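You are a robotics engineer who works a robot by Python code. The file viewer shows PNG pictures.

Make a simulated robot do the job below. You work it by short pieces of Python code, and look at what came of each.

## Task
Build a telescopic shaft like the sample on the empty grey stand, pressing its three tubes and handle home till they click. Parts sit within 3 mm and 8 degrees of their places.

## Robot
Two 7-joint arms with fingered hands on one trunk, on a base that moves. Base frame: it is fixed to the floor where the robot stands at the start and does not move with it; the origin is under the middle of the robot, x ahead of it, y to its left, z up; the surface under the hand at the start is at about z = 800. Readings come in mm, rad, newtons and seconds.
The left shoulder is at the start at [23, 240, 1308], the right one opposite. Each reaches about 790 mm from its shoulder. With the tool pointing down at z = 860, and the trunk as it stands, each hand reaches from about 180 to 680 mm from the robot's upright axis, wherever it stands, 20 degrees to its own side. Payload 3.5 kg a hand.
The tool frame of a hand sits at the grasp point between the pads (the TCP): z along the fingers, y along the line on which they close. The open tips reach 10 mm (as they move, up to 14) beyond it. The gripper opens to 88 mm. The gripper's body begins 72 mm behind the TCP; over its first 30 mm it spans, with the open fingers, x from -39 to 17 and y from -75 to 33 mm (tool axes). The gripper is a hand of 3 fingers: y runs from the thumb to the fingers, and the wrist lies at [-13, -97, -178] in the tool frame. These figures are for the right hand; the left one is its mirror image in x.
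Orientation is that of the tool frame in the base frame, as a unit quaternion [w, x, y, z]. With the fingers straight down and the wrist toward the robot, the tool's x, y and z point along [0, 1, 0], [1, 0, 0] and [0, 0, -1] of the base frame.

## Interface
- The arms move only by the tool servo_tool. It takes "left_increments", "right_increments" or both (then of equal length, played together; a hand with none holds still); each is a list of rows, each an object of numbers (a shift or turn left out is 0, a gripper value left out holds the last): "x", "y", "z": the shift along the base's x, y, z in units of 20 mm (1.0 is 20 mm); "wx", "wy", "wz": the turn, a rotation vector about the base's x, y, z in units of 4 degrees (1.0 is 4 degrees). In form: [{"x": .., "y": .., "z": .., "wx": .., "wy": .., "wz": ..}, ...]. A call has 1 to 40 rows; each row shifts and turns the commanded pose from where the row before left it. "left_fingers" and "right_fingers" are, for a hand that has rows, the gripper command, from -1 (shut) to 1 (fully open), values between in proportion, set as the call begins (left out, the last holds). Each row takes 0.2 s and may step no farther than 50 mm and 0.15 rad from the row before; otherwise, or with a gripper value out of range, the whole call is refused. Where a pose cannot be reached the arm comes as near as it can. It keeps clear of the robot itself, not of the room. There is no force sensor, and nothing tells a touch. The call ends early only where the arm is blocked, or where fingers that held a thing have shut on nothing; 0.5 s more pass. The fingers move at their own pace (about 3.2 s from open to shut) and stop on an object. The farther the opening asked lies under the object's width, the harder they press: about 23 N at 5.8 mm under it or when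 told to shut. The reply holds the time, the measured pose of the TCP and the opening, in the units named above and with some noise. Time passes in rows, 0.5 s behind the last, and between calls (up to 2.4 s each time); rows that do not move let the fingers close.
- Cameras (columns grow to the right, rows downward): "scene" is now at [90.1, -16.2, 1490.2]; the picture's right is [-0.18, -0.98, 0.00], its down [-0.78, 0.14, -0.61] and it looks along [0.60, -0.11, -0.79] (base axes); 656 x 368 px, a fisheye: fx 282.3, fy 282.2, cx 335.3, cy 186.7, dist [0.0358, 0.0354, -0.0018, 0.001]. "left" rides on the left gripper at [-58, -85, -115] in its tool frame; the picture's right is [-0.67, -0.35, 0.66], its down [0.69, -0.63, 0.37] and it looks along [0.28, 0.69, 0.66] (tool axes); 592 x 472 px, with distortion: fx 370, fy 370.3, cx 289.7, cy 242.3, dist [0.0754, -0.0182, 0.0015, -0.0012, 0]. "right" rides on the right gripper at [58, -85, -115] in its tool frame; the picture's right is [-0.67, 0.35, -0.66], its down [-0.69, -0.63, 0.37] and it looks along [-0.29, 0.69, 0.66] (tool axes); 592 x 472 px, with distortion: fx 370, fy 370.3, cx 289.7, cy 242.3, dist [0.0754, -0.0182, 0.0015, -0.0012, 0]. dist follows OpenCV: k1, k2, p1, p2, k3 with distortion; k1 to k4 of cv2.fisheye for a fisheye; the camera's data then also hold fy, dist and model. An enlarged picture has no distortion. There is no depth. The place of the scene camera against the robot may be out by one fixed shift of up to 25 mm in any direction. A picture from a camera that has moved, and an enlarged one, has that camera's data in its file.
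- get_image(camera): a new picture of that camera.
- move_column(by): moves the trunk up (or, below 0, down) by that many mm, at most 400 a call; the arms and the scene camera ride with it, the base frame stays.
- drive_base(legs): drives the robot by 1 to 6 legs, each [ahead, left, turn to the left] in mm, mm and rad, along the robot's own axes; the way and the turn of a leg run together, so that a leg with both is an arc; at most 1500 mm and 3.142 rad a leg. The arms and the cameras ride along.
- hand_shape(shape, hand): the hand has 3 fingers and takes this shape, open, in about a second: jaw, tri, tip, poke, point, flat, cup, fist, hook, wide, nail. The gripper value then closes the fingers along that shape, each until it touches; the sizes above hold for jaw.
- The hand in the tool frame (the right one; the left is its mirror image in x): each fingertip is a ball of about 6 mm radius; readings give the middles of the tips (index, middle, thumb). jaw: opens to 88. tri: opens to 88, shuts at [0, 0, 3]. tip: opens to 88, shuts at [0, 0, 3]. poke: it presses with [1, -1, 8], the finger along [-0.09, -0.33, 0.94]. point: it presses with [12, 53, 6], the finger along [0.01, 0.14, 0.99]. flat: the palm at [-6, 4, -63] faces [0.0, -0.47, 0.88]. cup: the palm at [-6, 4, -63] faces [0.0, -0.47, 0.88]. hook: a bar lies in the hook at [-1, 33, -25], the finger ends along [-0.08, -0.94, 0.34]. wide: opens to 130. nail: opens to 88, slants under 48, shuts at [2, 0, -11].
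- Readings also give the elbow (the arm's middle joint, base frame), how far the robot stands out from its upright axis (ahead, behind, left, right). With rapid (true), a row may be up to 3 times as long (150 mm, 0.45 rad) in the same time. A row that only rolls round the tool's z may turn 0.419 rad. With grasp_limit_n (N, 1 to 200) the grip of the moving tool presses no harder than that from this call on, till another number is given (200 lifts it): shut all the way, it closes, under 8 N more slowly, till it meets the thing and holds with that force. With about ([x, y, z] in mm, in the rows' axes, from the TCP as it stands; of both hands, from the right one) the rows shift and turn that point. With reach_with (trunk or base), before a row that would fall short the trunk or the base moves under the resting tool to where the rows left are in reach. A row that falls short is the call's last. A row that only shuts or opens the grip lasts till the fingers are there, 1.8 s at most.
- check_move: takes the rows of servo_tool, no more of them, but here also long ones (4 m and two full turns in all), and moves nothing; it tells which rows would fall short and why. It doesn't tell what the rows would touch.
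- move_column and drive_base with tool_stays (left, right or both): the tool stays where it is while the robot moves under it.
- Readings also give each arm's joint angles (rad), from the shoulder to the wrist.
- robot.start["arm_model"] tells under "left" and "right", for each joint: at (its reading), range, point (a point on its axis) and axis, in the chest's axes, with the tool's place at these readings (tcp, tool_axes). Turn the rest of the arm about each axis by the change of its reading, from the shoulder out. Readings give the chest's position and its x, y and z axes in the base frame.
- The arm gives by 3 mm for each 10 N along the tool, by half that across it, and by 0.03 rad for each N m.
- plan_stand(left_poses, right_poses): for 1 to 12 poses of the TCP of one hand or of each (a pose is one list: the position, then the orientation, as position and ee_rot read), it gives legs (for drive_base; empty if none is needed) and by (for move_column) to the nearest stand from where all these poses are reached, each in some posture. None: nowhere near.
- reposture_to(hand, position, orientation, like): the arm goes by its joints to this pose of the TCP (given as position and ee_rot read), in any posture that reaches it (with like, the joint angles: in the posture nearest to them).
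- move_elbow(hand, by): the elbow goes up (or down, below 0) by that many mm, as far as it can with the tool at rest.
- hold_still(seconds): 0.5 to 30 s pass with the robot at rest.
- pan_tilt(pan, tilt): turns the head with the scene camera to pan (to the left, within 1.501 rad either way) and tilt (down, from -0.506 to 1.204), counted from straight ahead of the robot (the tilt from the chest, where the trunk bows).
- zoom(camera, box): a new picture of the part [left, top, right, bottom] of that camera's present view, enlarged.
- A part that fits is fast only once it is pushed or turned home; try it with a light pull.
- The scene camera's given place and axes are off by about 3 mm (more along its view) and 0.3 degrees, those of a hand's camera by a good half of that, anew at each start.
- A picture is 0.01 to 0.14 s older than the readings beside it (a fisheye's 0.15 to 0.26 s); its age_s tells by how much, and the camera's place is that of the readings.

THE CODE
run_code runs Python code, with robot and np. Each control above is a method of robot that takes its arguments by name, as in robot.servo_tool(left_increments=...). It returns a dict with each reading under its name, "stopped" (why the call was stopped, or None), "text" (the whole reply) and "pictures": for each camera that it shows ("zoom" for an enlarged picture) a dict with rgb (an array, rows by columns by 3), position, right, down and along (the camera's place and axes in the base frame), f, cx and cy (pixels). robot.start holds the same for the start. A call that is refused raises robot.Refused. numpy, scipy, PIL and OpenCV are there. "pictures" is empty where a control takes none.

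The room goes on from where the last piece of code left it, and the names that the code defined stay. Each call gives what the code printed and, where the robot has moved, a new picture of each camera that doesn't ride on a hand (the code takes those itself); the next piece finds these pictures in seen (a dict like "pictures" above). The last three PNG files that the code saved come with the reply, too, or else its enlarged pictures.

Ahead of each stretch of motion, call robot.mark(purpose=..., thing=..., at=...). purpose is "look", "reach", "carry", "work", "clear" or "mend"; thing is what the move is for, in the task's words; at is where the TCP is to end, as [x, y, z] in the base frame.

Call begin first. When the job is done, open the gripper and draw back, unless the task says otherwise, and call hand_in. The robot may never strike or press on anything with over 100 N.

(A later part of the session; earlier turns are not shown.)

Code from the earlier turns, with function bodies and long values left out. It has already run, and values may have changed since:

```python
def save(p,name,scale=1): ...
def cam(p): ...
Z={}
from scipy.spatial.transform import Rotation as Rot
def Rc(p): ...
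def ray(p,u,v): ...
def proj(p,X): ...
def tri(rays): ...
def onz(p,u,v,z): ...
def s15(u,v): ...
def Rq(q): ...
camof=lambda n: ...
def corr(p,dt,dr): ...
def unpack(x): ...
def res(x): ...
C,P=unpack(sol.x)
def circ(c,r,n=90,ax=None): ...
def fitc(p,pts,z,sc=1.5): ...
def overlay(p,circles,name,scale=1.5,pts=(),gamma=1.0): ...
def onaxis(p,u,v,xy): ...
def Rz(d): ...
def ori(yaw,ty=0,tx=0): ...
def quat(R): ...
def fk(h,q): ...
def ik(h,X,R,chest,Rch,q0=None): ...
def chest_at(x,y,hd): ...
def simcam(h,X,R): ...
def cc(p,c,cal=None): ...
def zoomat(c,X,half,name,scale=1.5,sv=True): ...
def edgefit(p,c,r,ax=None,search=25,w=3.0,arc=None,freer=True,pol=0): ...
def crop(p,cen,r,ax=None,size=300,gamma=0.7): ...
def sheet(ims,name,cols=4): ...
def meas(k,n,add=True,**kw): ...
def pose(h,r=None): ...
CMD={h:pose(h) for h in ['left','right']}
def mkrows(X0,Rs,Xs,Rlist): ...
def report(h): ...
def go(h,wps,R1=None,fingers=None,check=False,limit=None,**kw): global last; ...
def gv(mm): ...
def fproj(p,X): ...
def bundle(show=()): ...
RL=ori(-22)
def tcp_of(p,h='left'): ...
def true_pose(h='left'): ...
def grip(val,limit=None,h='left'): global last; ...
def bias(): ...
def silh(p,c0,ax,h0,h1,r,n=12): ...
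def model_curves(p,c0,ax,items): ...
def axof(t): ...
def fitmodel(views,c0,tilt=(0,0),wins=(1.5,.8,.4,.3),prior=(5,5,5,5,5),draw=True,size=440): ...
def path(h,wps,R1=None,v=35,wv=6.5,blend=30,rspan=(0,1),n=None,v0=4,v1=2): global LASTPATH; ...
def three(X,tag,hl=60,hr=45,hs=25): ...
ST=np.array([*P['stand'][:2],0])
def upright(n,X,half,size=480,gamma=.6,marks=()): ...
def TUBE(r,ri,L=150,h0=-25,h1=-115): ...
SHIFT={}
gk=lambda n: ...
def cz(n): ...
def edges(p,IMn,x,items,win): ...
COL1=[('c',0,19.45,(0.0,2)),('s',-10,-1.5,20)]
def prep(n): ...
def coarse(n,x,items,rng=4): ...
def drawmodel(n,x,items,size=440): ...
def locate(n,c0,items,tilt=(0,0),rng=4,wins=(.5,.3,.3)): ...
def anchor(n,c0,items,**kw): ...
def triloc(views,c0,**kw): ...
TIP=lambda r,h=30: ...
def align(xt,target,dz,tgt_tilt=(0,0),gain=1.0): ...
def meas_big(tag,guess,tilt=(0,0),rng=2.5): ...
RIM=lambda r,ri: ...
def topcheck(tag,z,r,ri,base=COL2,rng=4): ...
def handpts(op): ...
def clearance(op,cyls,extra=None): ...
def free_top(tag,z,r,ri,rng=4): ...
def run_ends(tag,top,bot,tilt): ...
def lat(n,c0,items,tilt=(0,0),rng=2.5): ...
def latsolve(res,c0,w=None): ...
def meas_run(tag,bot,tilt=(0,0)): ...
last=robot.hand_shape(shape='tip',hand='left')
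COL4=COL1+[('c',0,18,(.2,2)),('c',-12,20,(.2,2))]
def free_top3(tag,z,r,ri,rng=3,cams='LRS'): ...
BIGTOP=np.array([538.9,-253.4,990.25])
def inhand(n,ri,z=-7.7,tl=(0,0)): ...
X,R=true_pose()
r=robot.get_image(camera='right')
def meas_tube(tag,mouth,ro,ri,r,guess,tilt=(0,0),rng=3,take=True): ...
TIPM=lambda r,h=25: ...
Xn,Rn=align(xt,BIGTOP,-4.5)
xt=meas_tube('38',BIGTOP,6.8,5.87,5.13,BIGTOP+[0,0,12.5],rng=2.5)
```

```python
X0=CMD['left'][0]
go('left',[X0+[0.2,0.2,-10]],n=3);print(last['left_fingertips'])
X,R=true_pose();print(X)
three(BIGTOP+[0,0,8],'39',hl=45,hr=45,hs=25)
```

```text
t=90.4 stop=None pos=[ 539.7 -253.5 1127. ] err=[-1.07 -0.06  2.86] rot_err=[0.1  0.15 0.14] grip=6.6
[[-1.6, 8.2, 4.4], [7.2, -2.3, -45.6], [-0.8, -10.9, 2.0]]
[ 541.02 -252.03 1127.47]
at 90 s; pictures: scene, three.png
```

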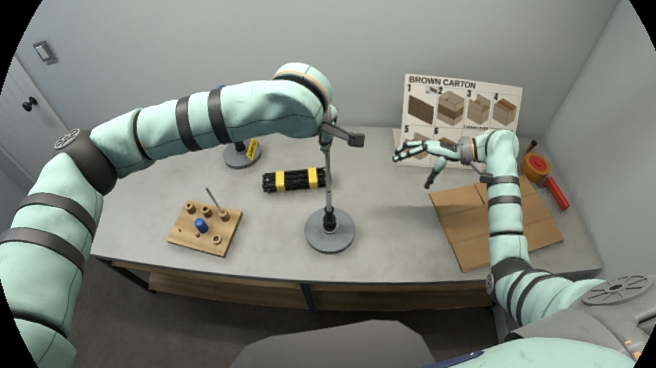

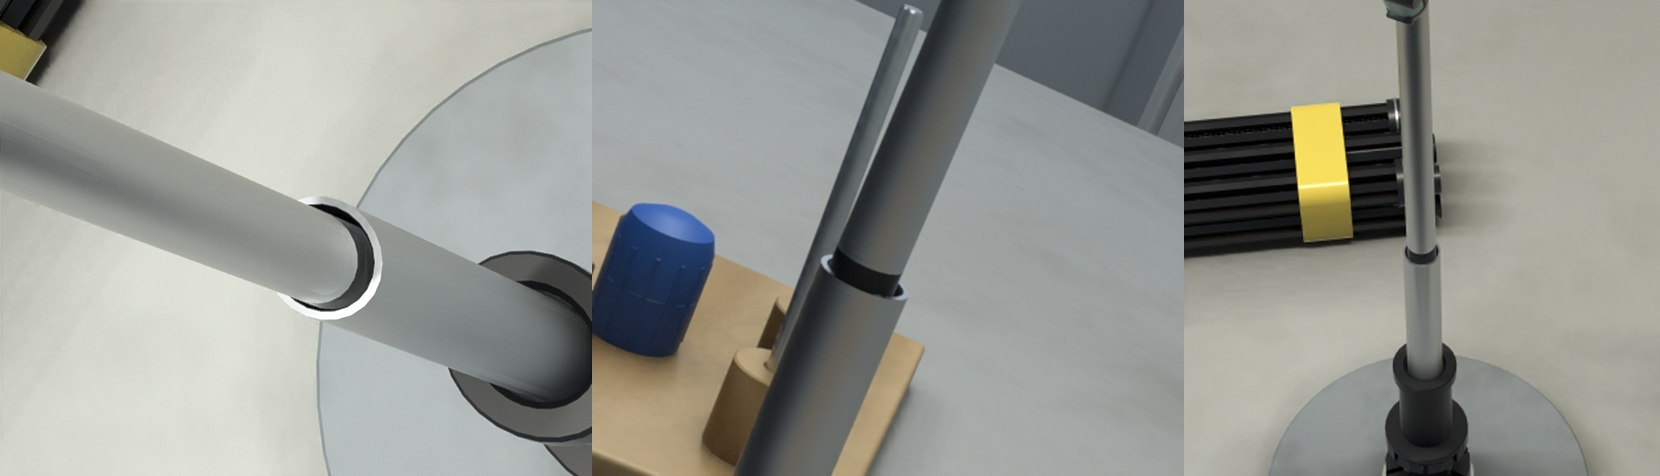

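```python
X0=CMD['left'][0]
robot.mark(purpose='work',thing='middle tube',at=(pose('left')[0]+[0,0,-111]).round(1).tolist())
go('left',[X0+[-0.3,-0.3,-111]],v=14,v0=5,v1=2);print(last['left_fingertips'])
def topcheck(tag,z,r,ri,rng=4):
    X,R=true_pose();print('true',X,'give',X[2]-CMD['left'][0][2])
    zoomat('right',ST+[0,0,835],50,'R'+tag+'a',sv=False);zoomat('left',ST+[0,0,835],50,'L'+tag+'a',sv=False)
    ims=[anchor(c+tag+'a',P['stand'],COL4,rng=3) for c in 'LR']
    three(ST+[0,0,z-12],tag,hl=70,hr=50,hs=25)
    tp,i1=triloc({'L'+tag:RIM(r,ri),'R'+tag:RIM(r,ri)},ST+[0,0,z],rng=rng)
    print('height',tp[2]-P['stand'][2],'in hand',R.T@(tp-X-SHIFT[gk('L'+tag)]));sheet(ims+i1,'fit.png',4);return tp
tp=topcheck('40',1026,5.13,4.285)
c,_=locate('R40',BIGTOP,[('c',0,6.8,(-.2,2)),('c',0,5.87,(-.2,2)),('s',-10,-2,6.8)]);print(c,tp[2]-c[2])
```

```text
t=92.9 stop=None pos=[ 541.1 -252.4 1015.8] err=[0.63 1.34 2.66] rot_err=[ 0.07 -0.01 -0.01] grip=6.7
[[-1.4, 8.5, 2.9], [7.2, -2.3, -45.6], [-0.8, -10.9, 2.0]]
true [ 539.22 -252.93 1017.83] give 4.683977587818049
  locate L40a [ 0.   -1.17] 0.081 99
  locate R40a [-1.05 -0.29] 0.031 110
  locate L40 [-1.    1.14] 0.064 127
  locate R40 [ 0.94 -0.18] 0.053 96
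tri [ 539.33 -252.22 1025.18] [1.05 1.05]
height 193.14303609832052 in hand [ 1.36  1.15 -7.69]
  locate R40 [ 0.59 -0.66] 0.081 109
[ 539.52 -253.38  990.87] 34.307272045145965
at 93 s; pictures: scene, three.png, fit.png
```

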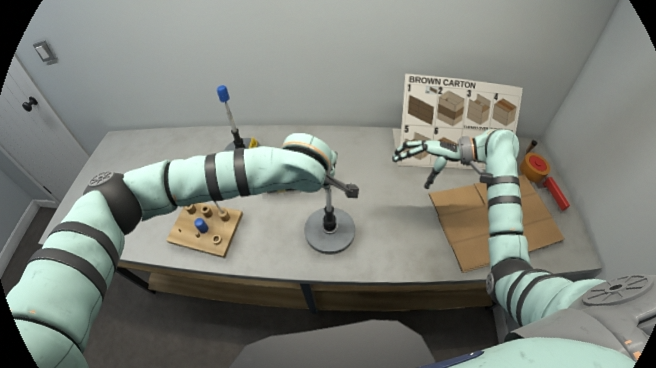

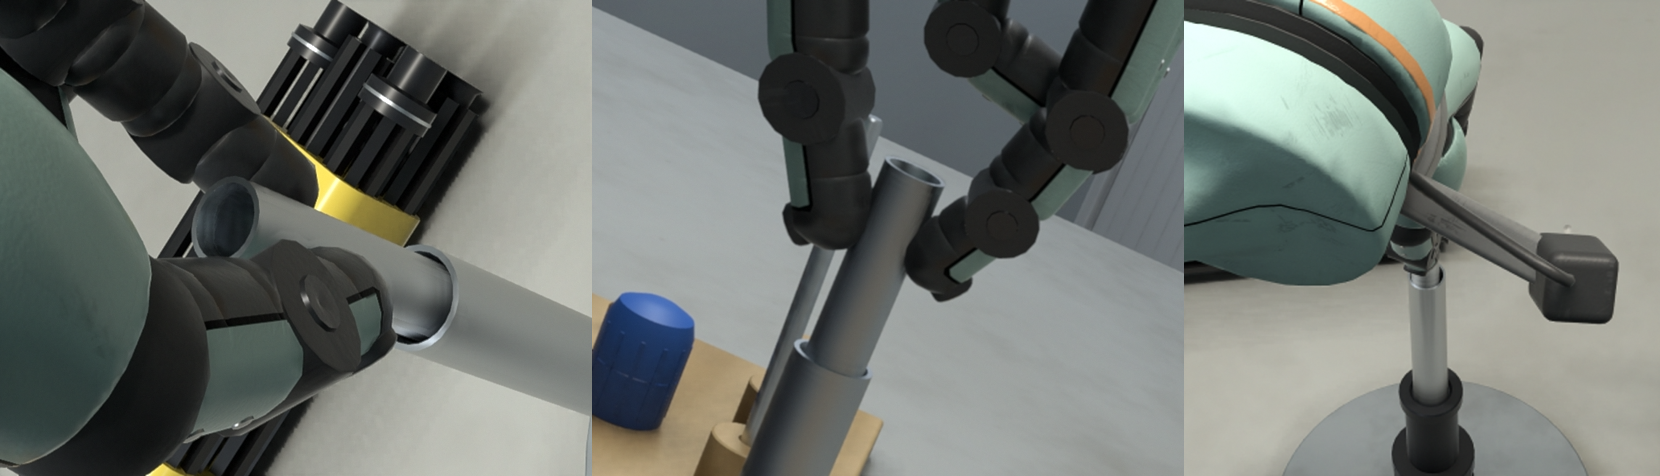

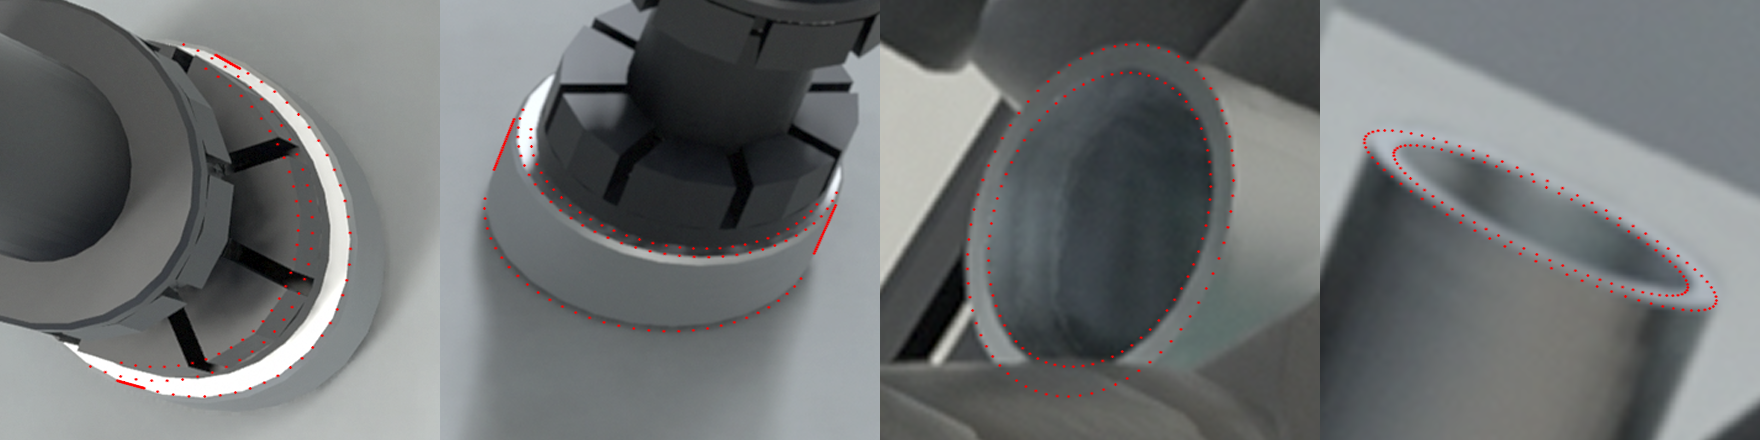

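```python
def rheights(tag,items):
    zoomat('right',ST+[0,0,840],50,'R'+tag+'a',sv=False);anchor('R'+tag+'a',P['stand'],COL1+[('c',-12,20,(.2,2))],rng=3)
    out={};ims=[]
    for k,(z,it) in items.items():
        zoomat('right',ST+[0,0,z],40,'R'+tag+k,sv=False);c,im=locate('R'+tag+k,ST+[0,0,z],it,rng=4.5);out[k]=c-P['stand'];ims.append(im)
    for k in out: print(k,out[k])
    sheet(ims,'fit.png',len(ims));return out
BIGM=[('c',0,6.8,(-.2,2)),('c',0,5.87,(-.2,2)),('s',-10,-2,6.8)]
HT=dict(big=(991.5,BIGM),mid=(1026.5,RIM(5.13,4.285)+[('s',-6,-1,5.13)]))
X0=CMD['left'][0]
go('left',[X0+[0,0,-3]],n=2);print(last['left_fingertips'])
h1=rheights('41',HT)
go('left',[X0+[0,0,2.5]],n=2);print(last['left_fingertips'])
h2=rheights('42',HT)
sheet([upright('R41a',ST+[0,0,848],28),upright('R42a',ST+[0,0,848],28),upright('R41mid',ST+[0,0,1020],22),upright('R42mid',ST+[0,0,1020],22)],'cmp.png',2)
```

```text
t=93.6 stop=None pos=[ 541.  -252.7 1013.9] err=[0.53 1.04 3.76] rot_err=[-0.06  0.18  0.14] grip=6.7
[[-1.3, 6.9, 2.9], [7.2, -2.3, -45.6], [-1.8, -9.8, 1.5]]
  locate R41a [-1.02 -0.27] 0.025 103
  locate R41big [0.55 0.37] 0.069 109
  locate R41mid [0.8  0.46] 0.133 150
big [  0.49  -0.28 159.11]
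mid [  0.73  -0.34 194.02]
t=94.6 stop=None pos=[ 541.  -252.4 1017.5] err=[0.53 1.34 1.86] rot_err=[-0.06  0.18  0.14] grip=5.1
[[-0.9, 7.7, 3.2], [7.2, -2.3, -45.6], [0.2, -9.6, 2.8]]
  locate R42a [-0.98 -0.21] 0.026 102
  locate R42big [ 1.48 -2.14] 0.055 109
  locate R42mid [ 1.59 -2.17] 0.11 151
big [  1.61   0.19 161.49]
mid [  1.65  -0.05 196.59]
at 95 s; pictures: scene, fit.png, cmp.png
```

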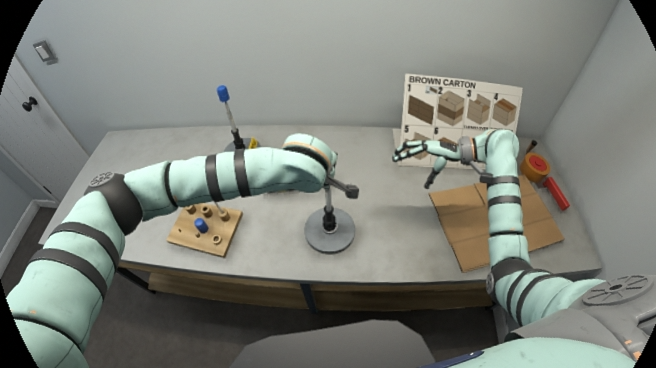

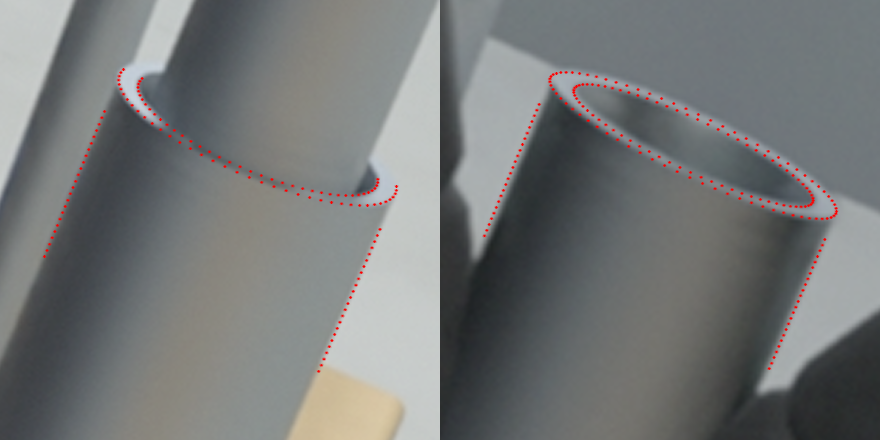

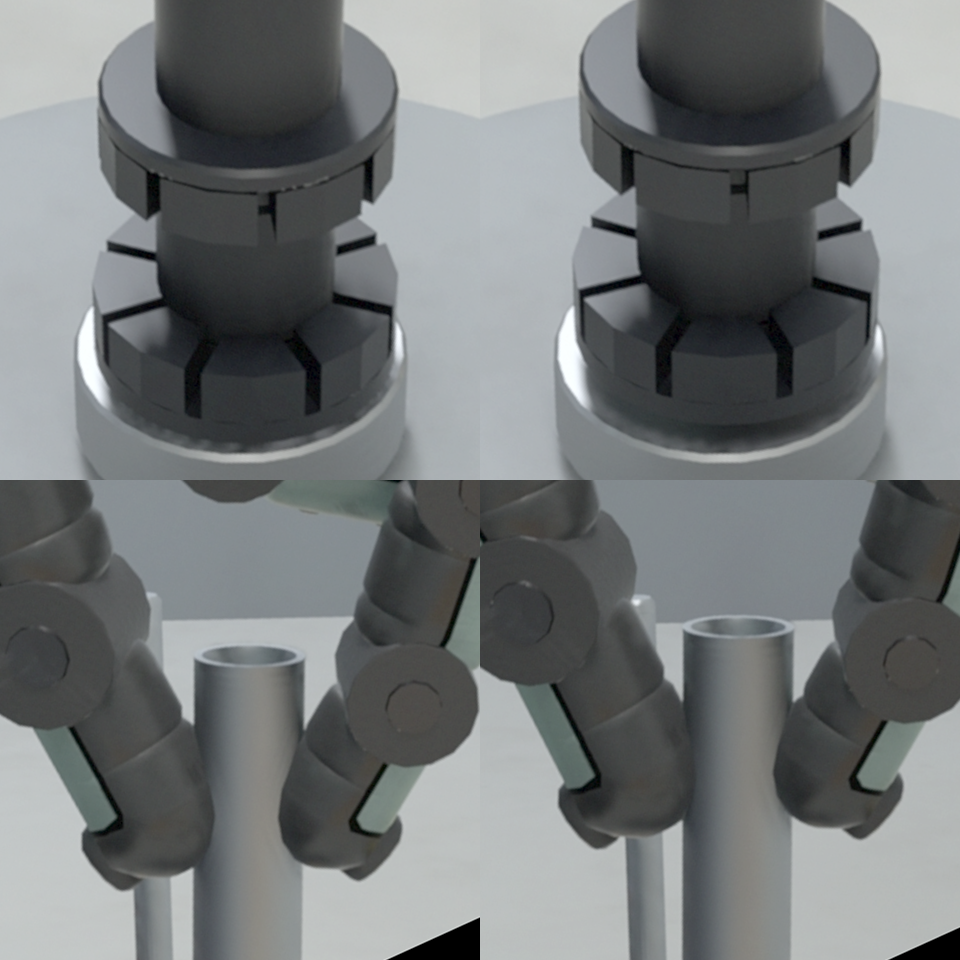

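```python
X0=CMD['left'][0]
go('left',[X0+[-0.8,0,-3.3]],n=1)
robot.mark(purpose='clear',thing='middle tube',at=pose('left')[0].round(1).tolist())
grip(gv(21))
Xg=np.array([*P['thin'][:2],962.])-RL@[-0.3,-1.0,0]
X0=CMD['left'][0];BB=np.array([0.7,-0.9,-2.4])
wps=[X0+[0,0,42],Xg+BB+[0,0,58],Xg+BB+[0,0,22]]
kw=dict(blend=[(22,40),(70,33)],v0=8,v1=3,v=40,rspan=(.15,.8))
go('left',wps,RL,check=True,**kw);print(np.array(LASTPATH[0]).round())
cl=clearance(21,dict(shaft=(ST+[0,0,1026],5.2)));print(cl)
robot.mark(purpose='reach',thing='thin tube',at=Xg.round(1).tolist())
go('left',wps,RL,**kw);print(last['left_fingertips'],last['left_joint angles'])
```

```text
t=95.3 stop=None pos=[ 540.  -252.7 1015.9] err=[0.33 1.04 3.56] rot_err=[-0.06  0.18  0.14] grip=5.1
t=96.6 stop=None pos=[ 540.  -252.6 1016.1] err=[0.33 1.14 3.76] rot_err=[-0.06  0.18  0.14] grip=18.6
[[0.5, 15.6, 4.1], [7.0, -2.8, -41.1], [-0.1, -16.8, 2.1]]
15 every row is in reach
left fingertips at the last pose, as now bent (base frame): [[635.0, 39.0, 980.0], [620.0, 53.0, 1025.0], [605.0, 52.0, 981.0]]
[[ 540. -254. 1022.]
 [ 540. -253. 1039.]
 [ 545. -233. 1050.]
 [ 554. -202. 1048.]
 [ 564. -165. 1043.]
 [ 574. -127. 1039.]
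 [ 584.  -90. 1034.]
 [ 594.  -53. 1030.]
 [ 603.  -20. 1025.]
 [ 610.    7. 1020.]
 [ 616.   28. 1011.]
 [ 619.   40. 1000.]
 [ 620.   43.  991.]
 [ 620.   44.  985.]
 [ 620.   44.  982.]]
{'shaft': 2.1}
t=100.8 stop=None pos=[620.8  45.1 984. ] err=[0.55 0.79 2.4 ] rot_err=[-0.29 -0.19 -0.02] grip=18.9
[[0.5, 15.6, 4.1], [7.0, -3.2, -40.2], [-0.1, -16.8, 2.1]] [0.974, 1.051, -1.204, 1.607, 1.225, -0.831, 0.782]
at 101 s; pictures: scene
```

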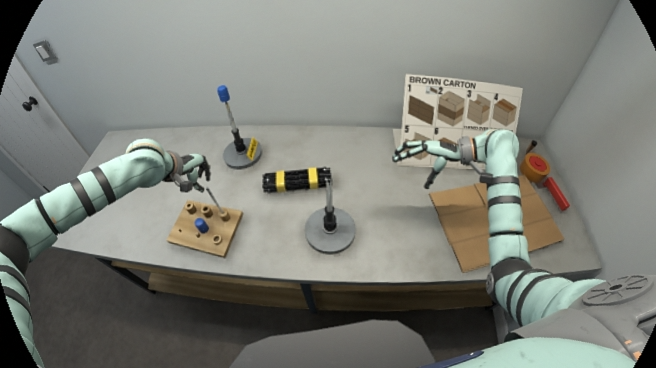

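```python
MIDTOP=free_top3('43',1025.3,5.13,4.285,cams='RS')
X,R=true_pose();print(X,Xg)
three(P['thin']+[0,0,8],'43',hl=60,hr=36)
def thin_in_hand(n,z):
    X,R=tcp_of(Z[n]);p=cc(Z[n],'left');cen,rr,e=edgefit(p,X+R@[0,-1,z],2.76,pol=-1,w=3,search=45);o=p['position'];print('in hand',round(rr,3),round(e,3),R.T@(cen-X),R.T@(o+(cen-o)*2.75/rr-X));sheet([crop(p,cen,rr)],'sheet.png',1)
thin_in_hand('L43',pose('left')[0][2]+0.8-969.9)
print(edgefit(cz('S43'),P['thin'],2.8,w=1.5,search=10))
```

```text
locate R43a [-0.22 -0.82] 0.036 115
  locate S43a [ 0.21 -0.91] 0.061 60
  locate R43t [ 0.42 -0.14] 0.096 120
  locate S43t [0.3  0.36] 0.105 107
tri [ 538.84 -253.43 1025.25] [0.39 0.39]
height 193.21248786265858
[619.66  44.16 984.27] [619.55  45.21 962.  ]
in hand 2.56 0.066 [-1.14 -3.43 14.89] [ 3.12  2.44 24.44]
(array([617.39,  45.23, 969.79]), 2.74625366010969, 0.05600549948151401)
at 101 s; pictures: fit.png, three.png, sheet.png
```

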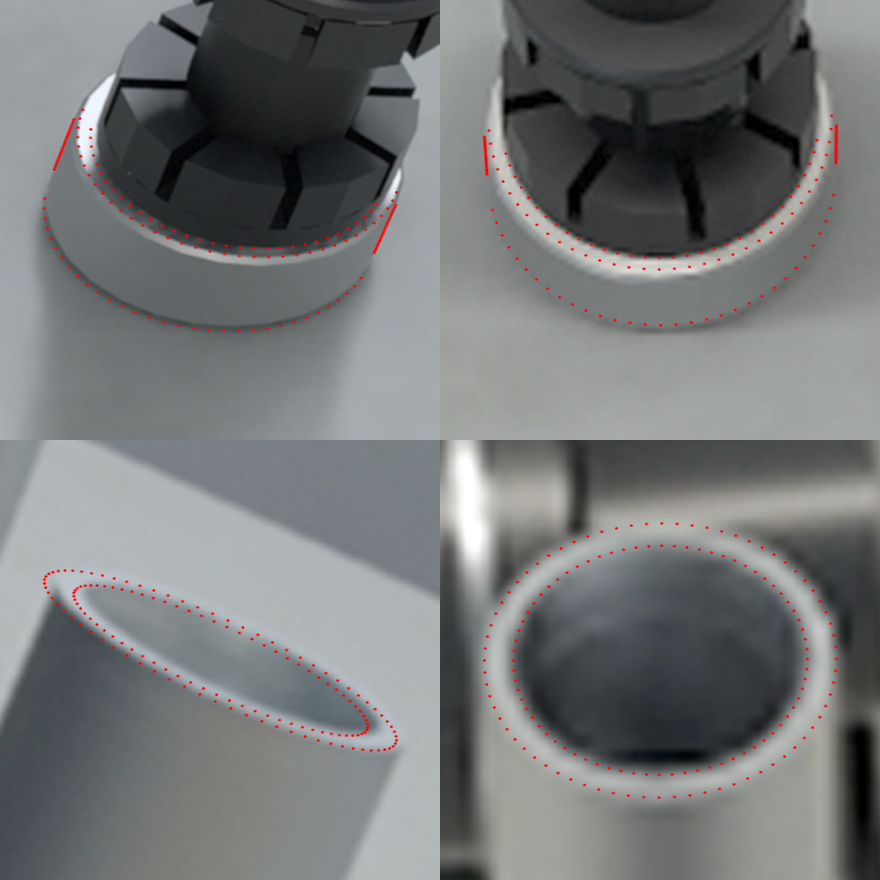

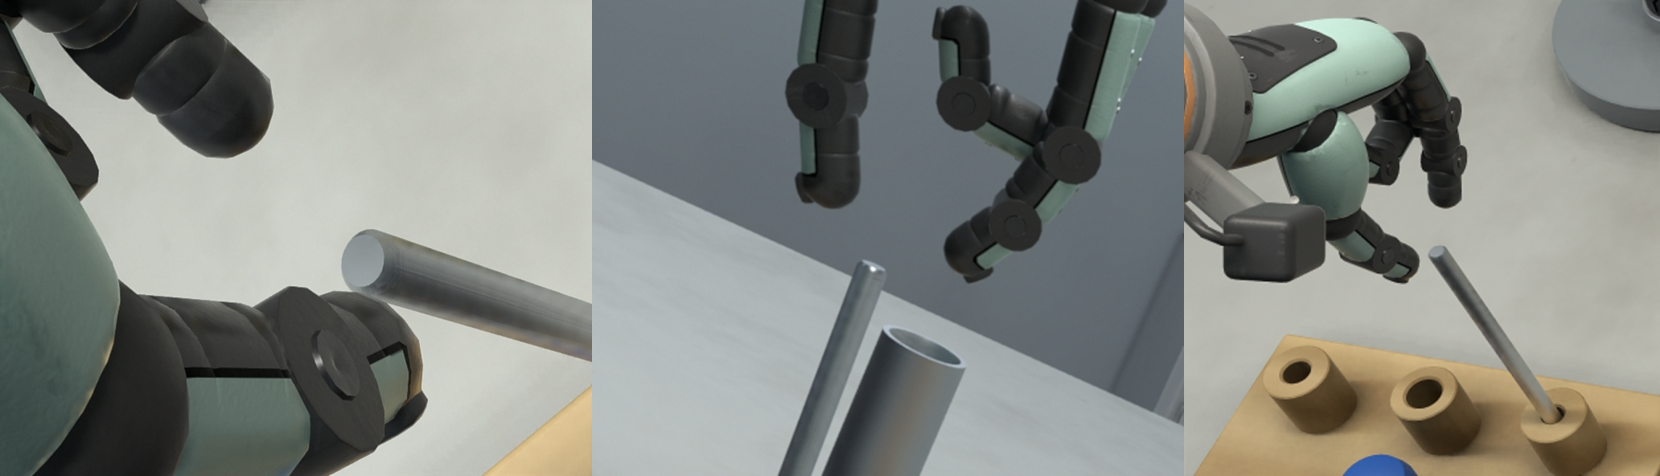

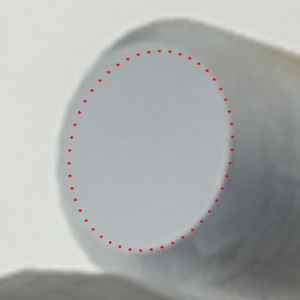

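```python
zoomat('right',P['thin']+[0,0,-50],50,'R43w',sv=False);zoomat('left',P['thin']+[0,0,-50],110,'L43w',sv=False)
ROD=lambda h:[('c',0,2.78),('s',-h,-3,3.65)]
t,i1=triloc({'L43':ROD(25),'R43':[('c',0,2.78,(-2,0)),('s',-25,-3,3.65)],'S43':ROD(25)},P['thin'],tilt=(-1.2,1.7),rng=2.5)
low=P['thin']-axof((-1.2,1.7))*90
r0=[lat(n,P['thin']-axof((-1.2,1.7))*14,[('s',-11,11,3.65)],(-1.2,1.7)) for n in ['L43','R43','S43']]
r1=[lat(n,low,[('s',-12,12,3.65)],(-1.2,1.7)) for n in ['L43w','R43w','S43']]
dd=latsolve([(a[0],a[1]-b[1]) for a,b in zip(r0,r1)],(0,0));tl=np.array([-1.2,1.7])+np.degrees(dd/76);print('tilt',tl)
sheet(i1+[q[3] for q in r1],'fit.png',3)
def rod_in_hand(n,z,tl):
    X,R=tcp_of(Z[n]);c,im=locate(n,X+R@[0,-2,z],ROD(20),tilt=tuple(tl),rng=3);o=R.T@(cz(n)['position']-X);c=R.T@(c-X);sheet([im],'sheet.png',1)
    top=o+(c-o)*(z-o[2])/(c[2]-o[2]);print('top in hand',top);return top
top=rod_in_hand('L43',14.7,tl)
```

```text
locate L43 [0.35 2.08] 0.089 113
  locate R43 [ 0.12 -0.15] 0.019 59
  locate S43 [-0.24  0.73] 0.059 84
tri [617.56  44.72 969.57] [1.1  1.01 0.38]
  locate L43 [ 0.1  -2.01] 0.041 42
  locate R43 [0.2  1.79] 0.003 24
  locate S43 [-0.34 -1.69] 0.023 24
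  locate L43w [-0.27 -3.25] 0.042 48
  locate R43w [ 0.12 -2.5 ] 0.0 24
  locate S43 [-1.02 -3.93] 0.102 39
   lateral resid [ 0.17  0.06 -0.2 ]
tilt [-1.22  1.28]
  locate L43 [0.08 1.34] 0.076 110
top in hand [-1.05 -3.32 14.7 ]
at 101 s; pictures: fit.png, sheet.png
```

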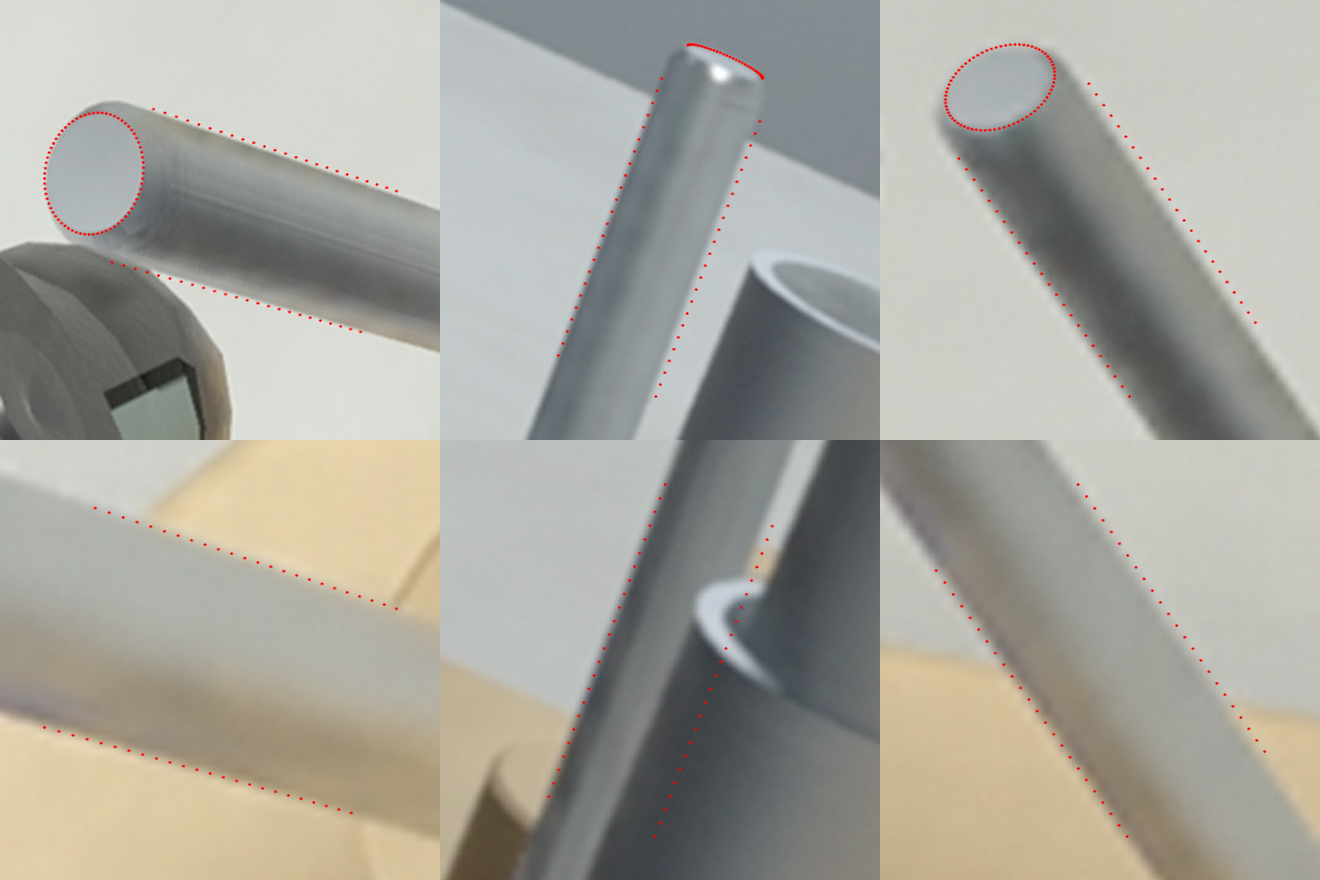

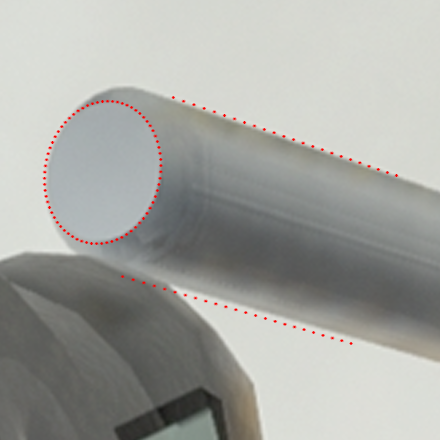

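```python
ROD=lambda h:[('c',0,2.78),('s',-h,-3,3.5)]
dRt=Rot.from_rotvec(np.cross([0,0,1.],axof(tl))).as_matrix();Rn=dRt@RL
X0=CMD['left'][0]
d=R@top-Rn@np.array([-0.3,-1.1,-7.7]);print(d)
go('left',[X0+d],Rn,v=8,v0=5,v1=2);print(last['left_fingertips'])
X,R=true_pose();print(X)
three(P['thin']+[0,0,-5],'44',hl=60,hr=36)
top=rod_in_hand('L44',pose('left')[0][2]+0.6-969.9,tl)
```

```text
[ -2.15  -0.06 -22.38]
t=102.2 stop=None pos=[618.1  45.6 961.1] err=[-0.    1.35  1.88] rot_err=[-0.33  0.12 -0.12] grip=18.9
[[0.5, 15.6, 4.1], [7.0, -3.2, -40.2], [-0.1, -16.8, 2.1]]
[617.79  42.75 962.41]
  locate L44 [ 0.33 -0.42] 0.064 114
top in hand [ 0.05 -1.34 -8.2 ]
at 102 s; pictures: scene, three.png, sheet.png
```

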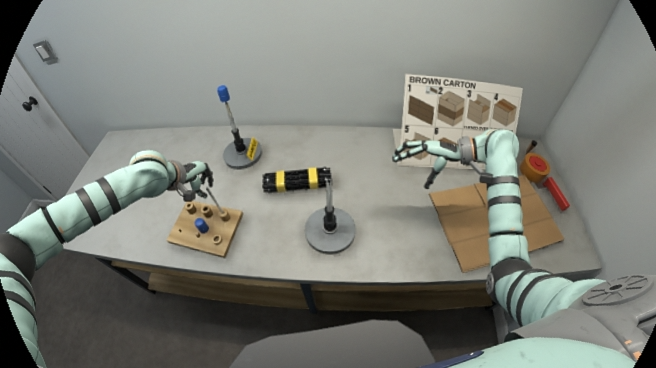

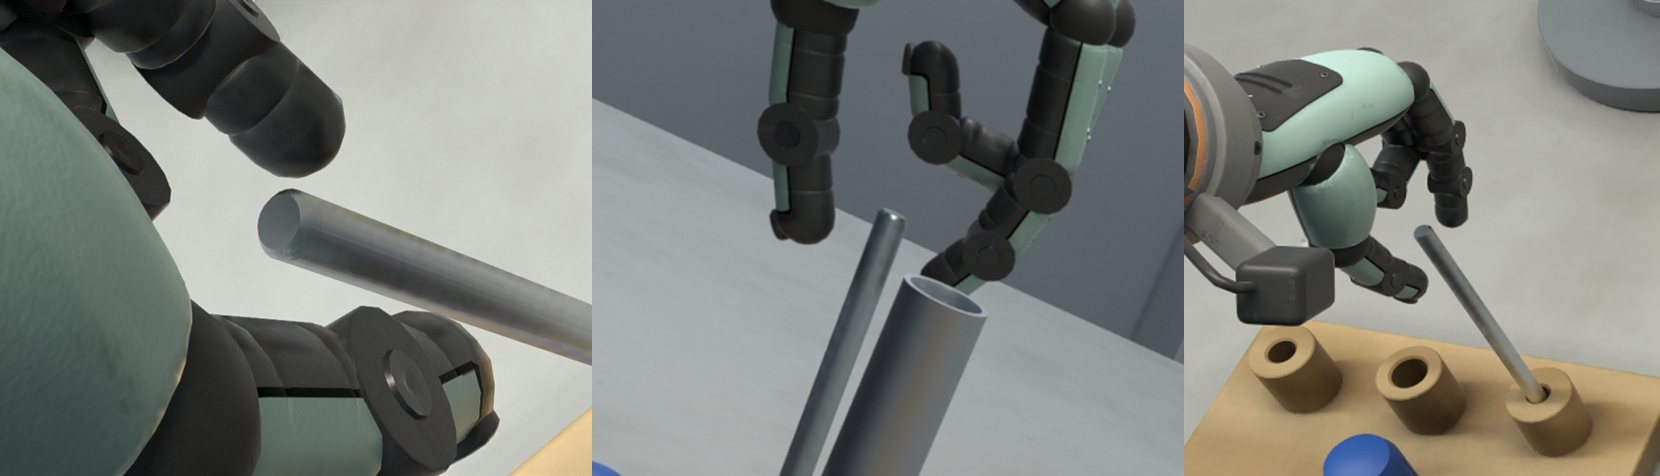

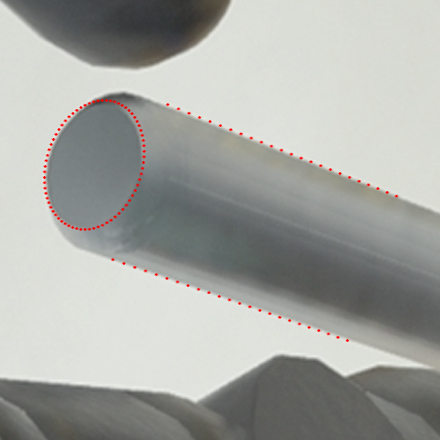

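```python
grip(gv(1.0),limit=3.5)
X,R=true_pose();print(X)
three(P['thin']+[0,0,-8],'45',hl=60,hr=36)
ft=np.array(last['left_fingertips']);print(np.linalg.norm(ft[0]-ft[2]))
top=rod_in_hand('L45',-8,tl)
```

```text
t=103.5 stop=None pos=[618.2  45.6 961. ] err=[0.1  1.35 1.78] rot_err=[-0.3   0.29 -0.02] grip=0.2
[[-0.6, 2.6, 2.9], [6.8, -2.8, -43.3], [-0.2, -6.3, 1.5]]
[617.87  42.8  962.2 ]
9.018314698434514
  locate L45 [-2.5  -1.96] 0.095 47
top in hand [ 3.67 -1.12 -8.  ]
at 103 s; pictures: scene, three.png, sheet.png
```

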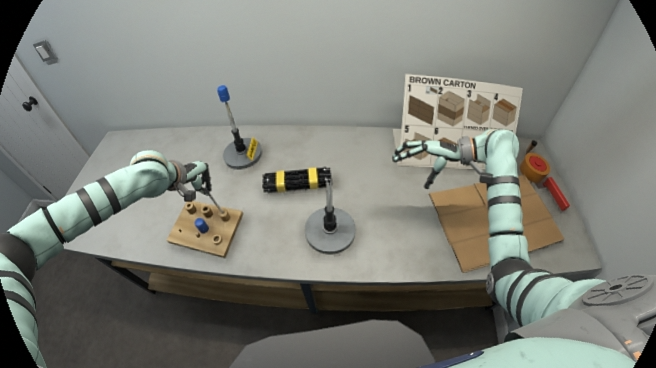

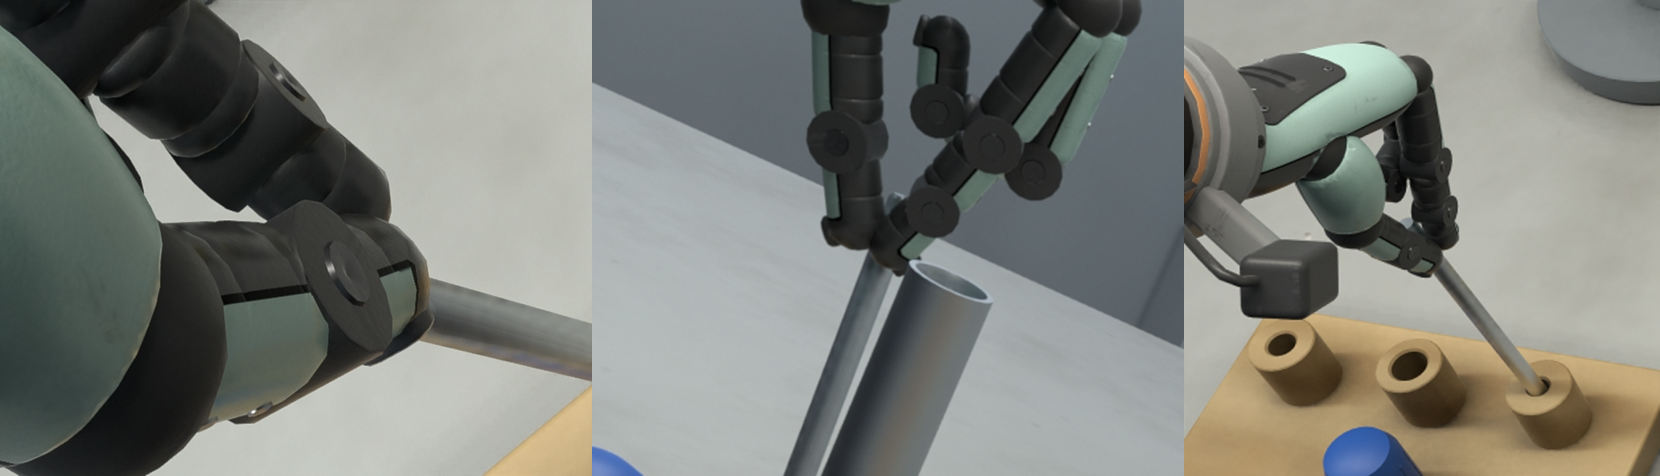

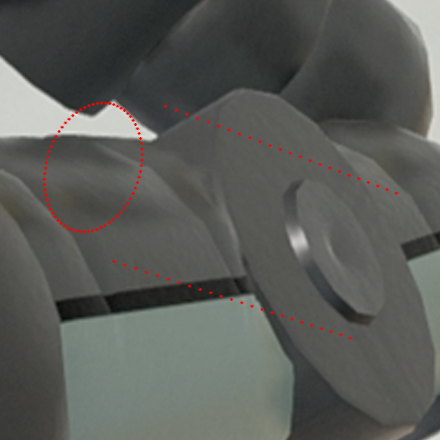

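```python
robot.mark(purpose='mend',thing='thin tube',at=pose('left')[0].round(1).tolist())
grip(gv(17))
X,R=true_pose();print(X)
three(P['thin']+[0,0,-5],'46',hl=60,hr=36)
```

```text
t=104.6 stop=None pos=[618.1  45.6 961.1] err=[-0.    1.35  1.88] rot_err=[-0.24  0.19 -0.02] grip=13.4
[[0.1, 14.4, 4.3], [7.2, -2.8, -38.5], [0.0, -15.2, 3.3]]
[617.78  42.7  962.31]
at 105 s; pictures: scene, three.png
```

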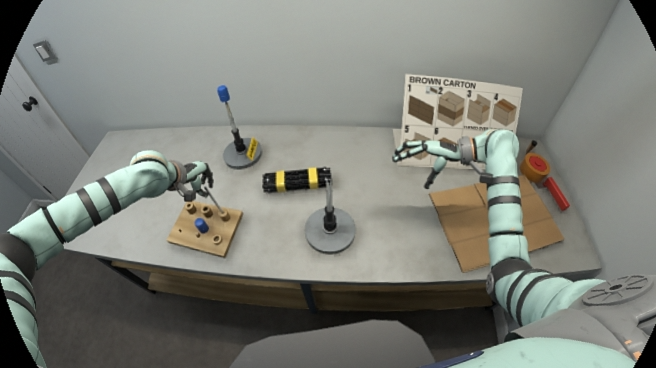

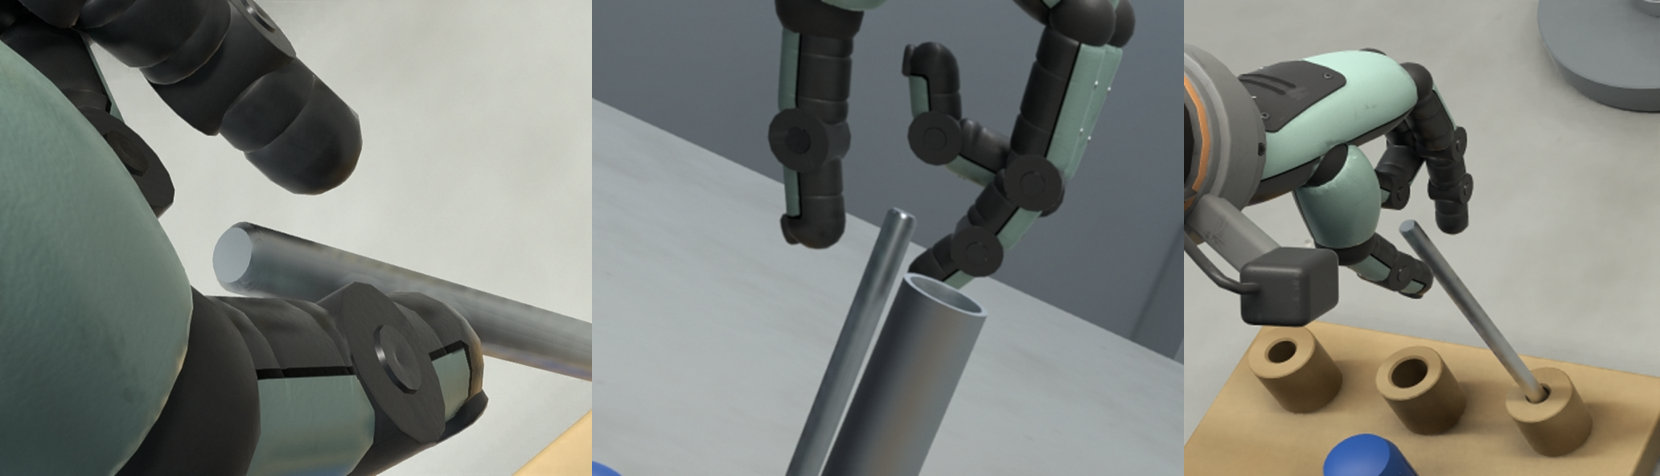

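```python
def rod_in_hand(n,z,tl,guess=(0,-1.5),rng=2.5):
    X,R=tcp_of(Z[n]);c,im=locate(n,X+R@[guess[0],guess[1],z],ROD(16),tilt=tuple(tl),rng=rng);o=R.T@(cz(n)['position']-X);c=R.T@(c-X);sheet([im],'sheet.png',1)
    top=o+(c-o)*(z-o[2])/(c[2]-o[2]);print('top in hand',top);return top
three(P['thin']+[0,0,-5],'46',hl=60,hr=36);X,R=tcp_of(Z['L46'])
g=R.T@(onz(cz('L46'),232,259,X[2]+7.9)-X);print(g)
tl2=tl+np.degrees((R@(g-[0.1,-1.3,-7.9]))[:2]/150)
top=rod_in_hand('L46',-7.9,tl2,guess=g[:2])
zoomat('left',P['thin']+[0,0,-50],110,'L46w',sv=False)
tl2=tl+np.degrees((R@(top-[0.15,-1.2,-7.9]))[:2]/140);print(tl2)
dRt=Rot.from_rotvec(np.cross([0,0,1.],axof(tl2))).as_matrix();Rn=dRt@RL
X0=CMD['left'][0].copy()
d=R@top-Rn@np.array([-0.6,-1.2,-7.9]);print(d)
go('left',[X0+d],Rn,n=3);print(last['left_fingertips'])
X,R=true_pose()
three(X+[0,0,3],'47',hl=60,hr=36)
top=rod_in_hand('L47',pose('left')[0][2]+0.8-969.8,tl2)
```

```text
[ 7.02 -0.49 -8.03]
  locate L46 [ 0.41 -0.3 ] 0.081 106
top in hand [ 6.94  0.09 -7.9 ]
[0.33 3.65]
[ 3.87  6.19 -0.11]
t=105.5 stop=None pos=[620.8  51.2 962.2] err=[-1.17  0.76  3.09] rot_err=[ 0.12  0.19 -0.12] grip=13.4
[[0.1, 14.4, 4.3], [7.2, -2.8, -38.5], [0.0, -15.2, 3.3]]
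  locate L47 [ 1.6  -0.82] 0.048 114
top in hand [-0.81  0.24 -6.8 ]
at 106 s; pictures: scene, three.png, sheet.png
```

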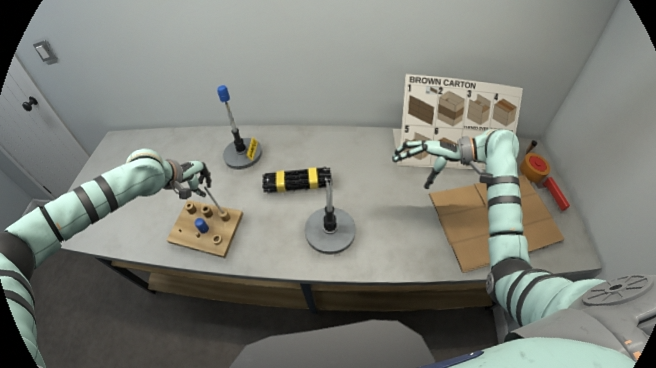

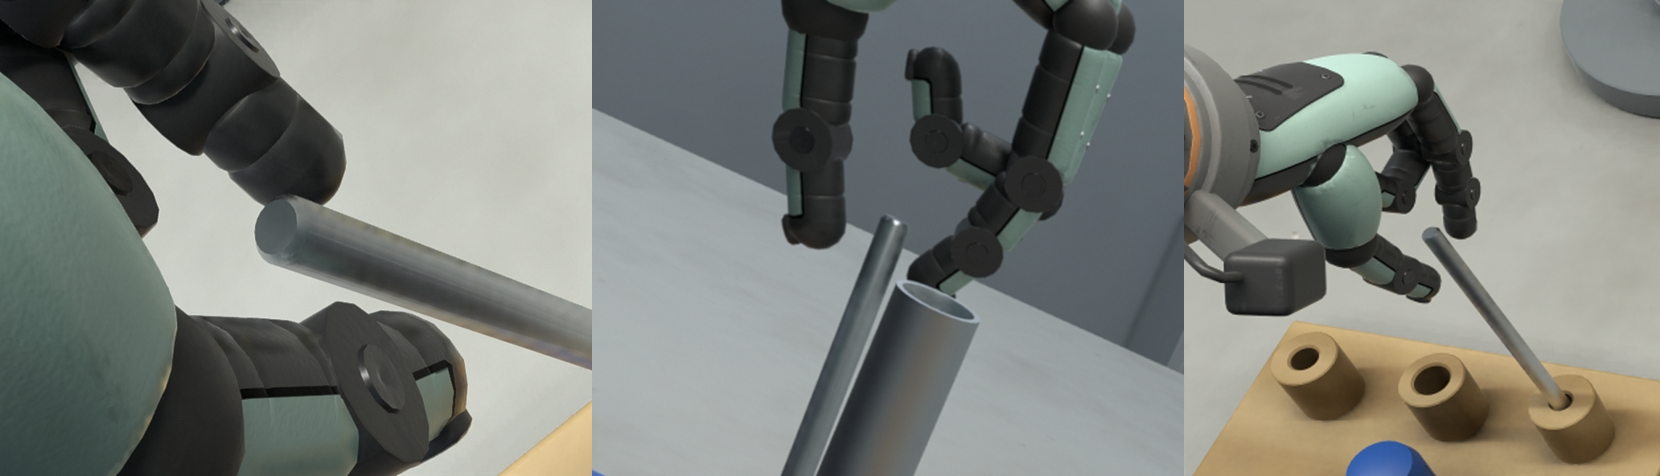

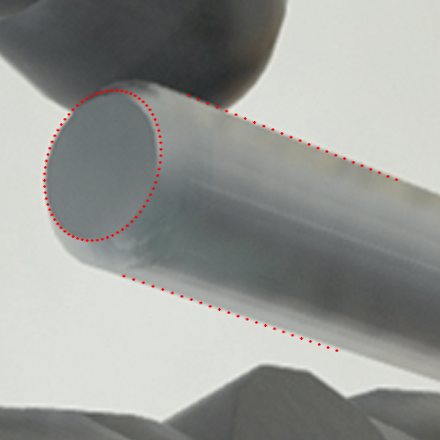

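```python
grip(gv(4.0),limit=4)
X,R=true_pose();print(X)
three(X+[0,0,3],'48',hl=60,hr=36)
ft=np.array(last['left_fingertips']);print(np.linalg.norm(ft[0]-ft[2]))
top=rod_in_hand('L48',-6.8,tl2)
```

```text
t=106.4 stop=None pos=[620.9  51.  962.5] err=[-1.07  0.56  3.39] rot_err=[ 0.12  0.19 -0.12] grip=5.2
[[-1.3, 8.4, 3.1], [7.2, -2.9, -40.6], [1.1, -9.1, 2.3]]
[622.03  52.16 962.44]
17.681911661356075
  locate L48 [1.14 1.05] 0.058 99
top in hand [-1.75 -2.16 -6.8 ]
at 106 s; pictures: scene, three.png, sheet.png
```

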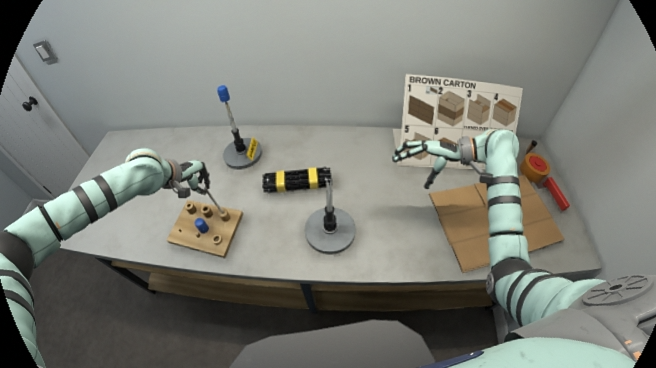

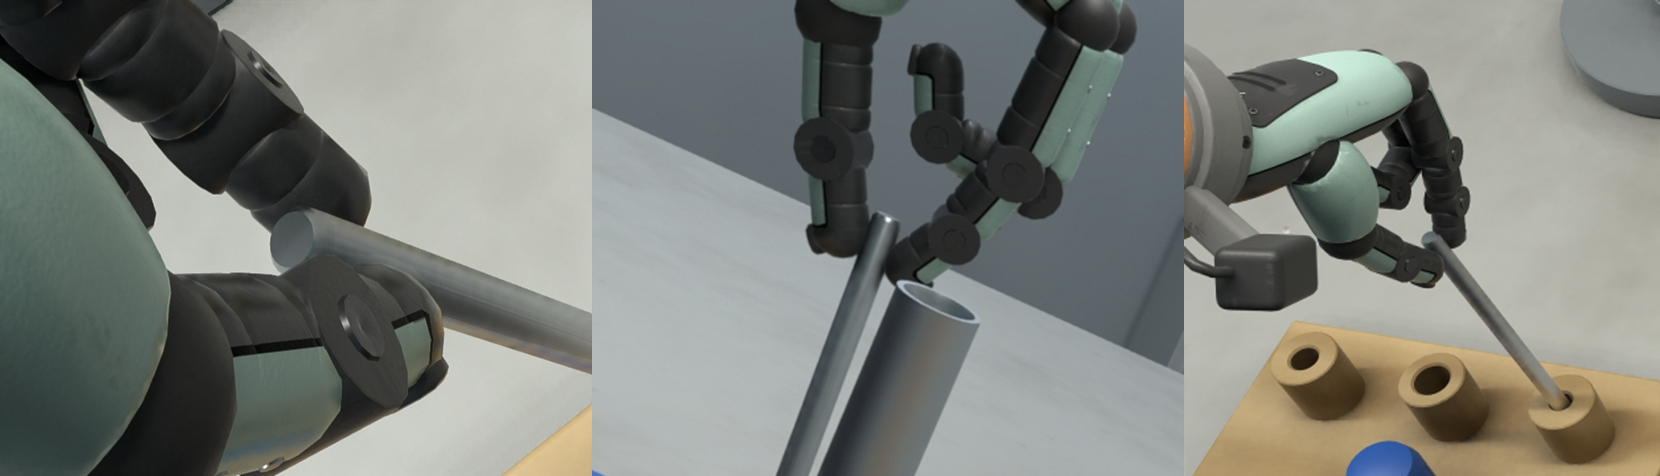

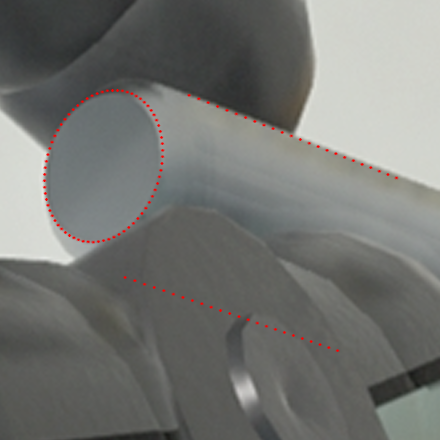

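```python
robot.mark(purpose='carry',thing='thin tube',at=[540,-253,1054])
X0=CMD['left'][0]
go('left',[X0+axof(tl2)*5],n=2);print(last['left_fingertips'])
X,R=true_pose();print(X)
three(X+[0,0,3],'49',hl=60,hr=36)
top=rod_in_hand('L49',-6.8,tl2,guess=(-1.5,-2))
```

```text
t=107.1 stop=None pos=[621.8  52.3 966.5] err=[-0.2   1.54  2.4 ] rot_err=[ 0.12  0.19 -0.12] grip=6.0
[[-1.5, 6.8, 3.9], [7.2, -2.9, -46.2], [1.1, -9.1, 2.3]]
[620.89  51.89 966.71]
  locate L49 [ 0.19 -0.02] 0.066 106
top in hand [-1.65 -1.88 -6.8 ]
at 107 s; pictures: scene, three.png, sheet.png
```

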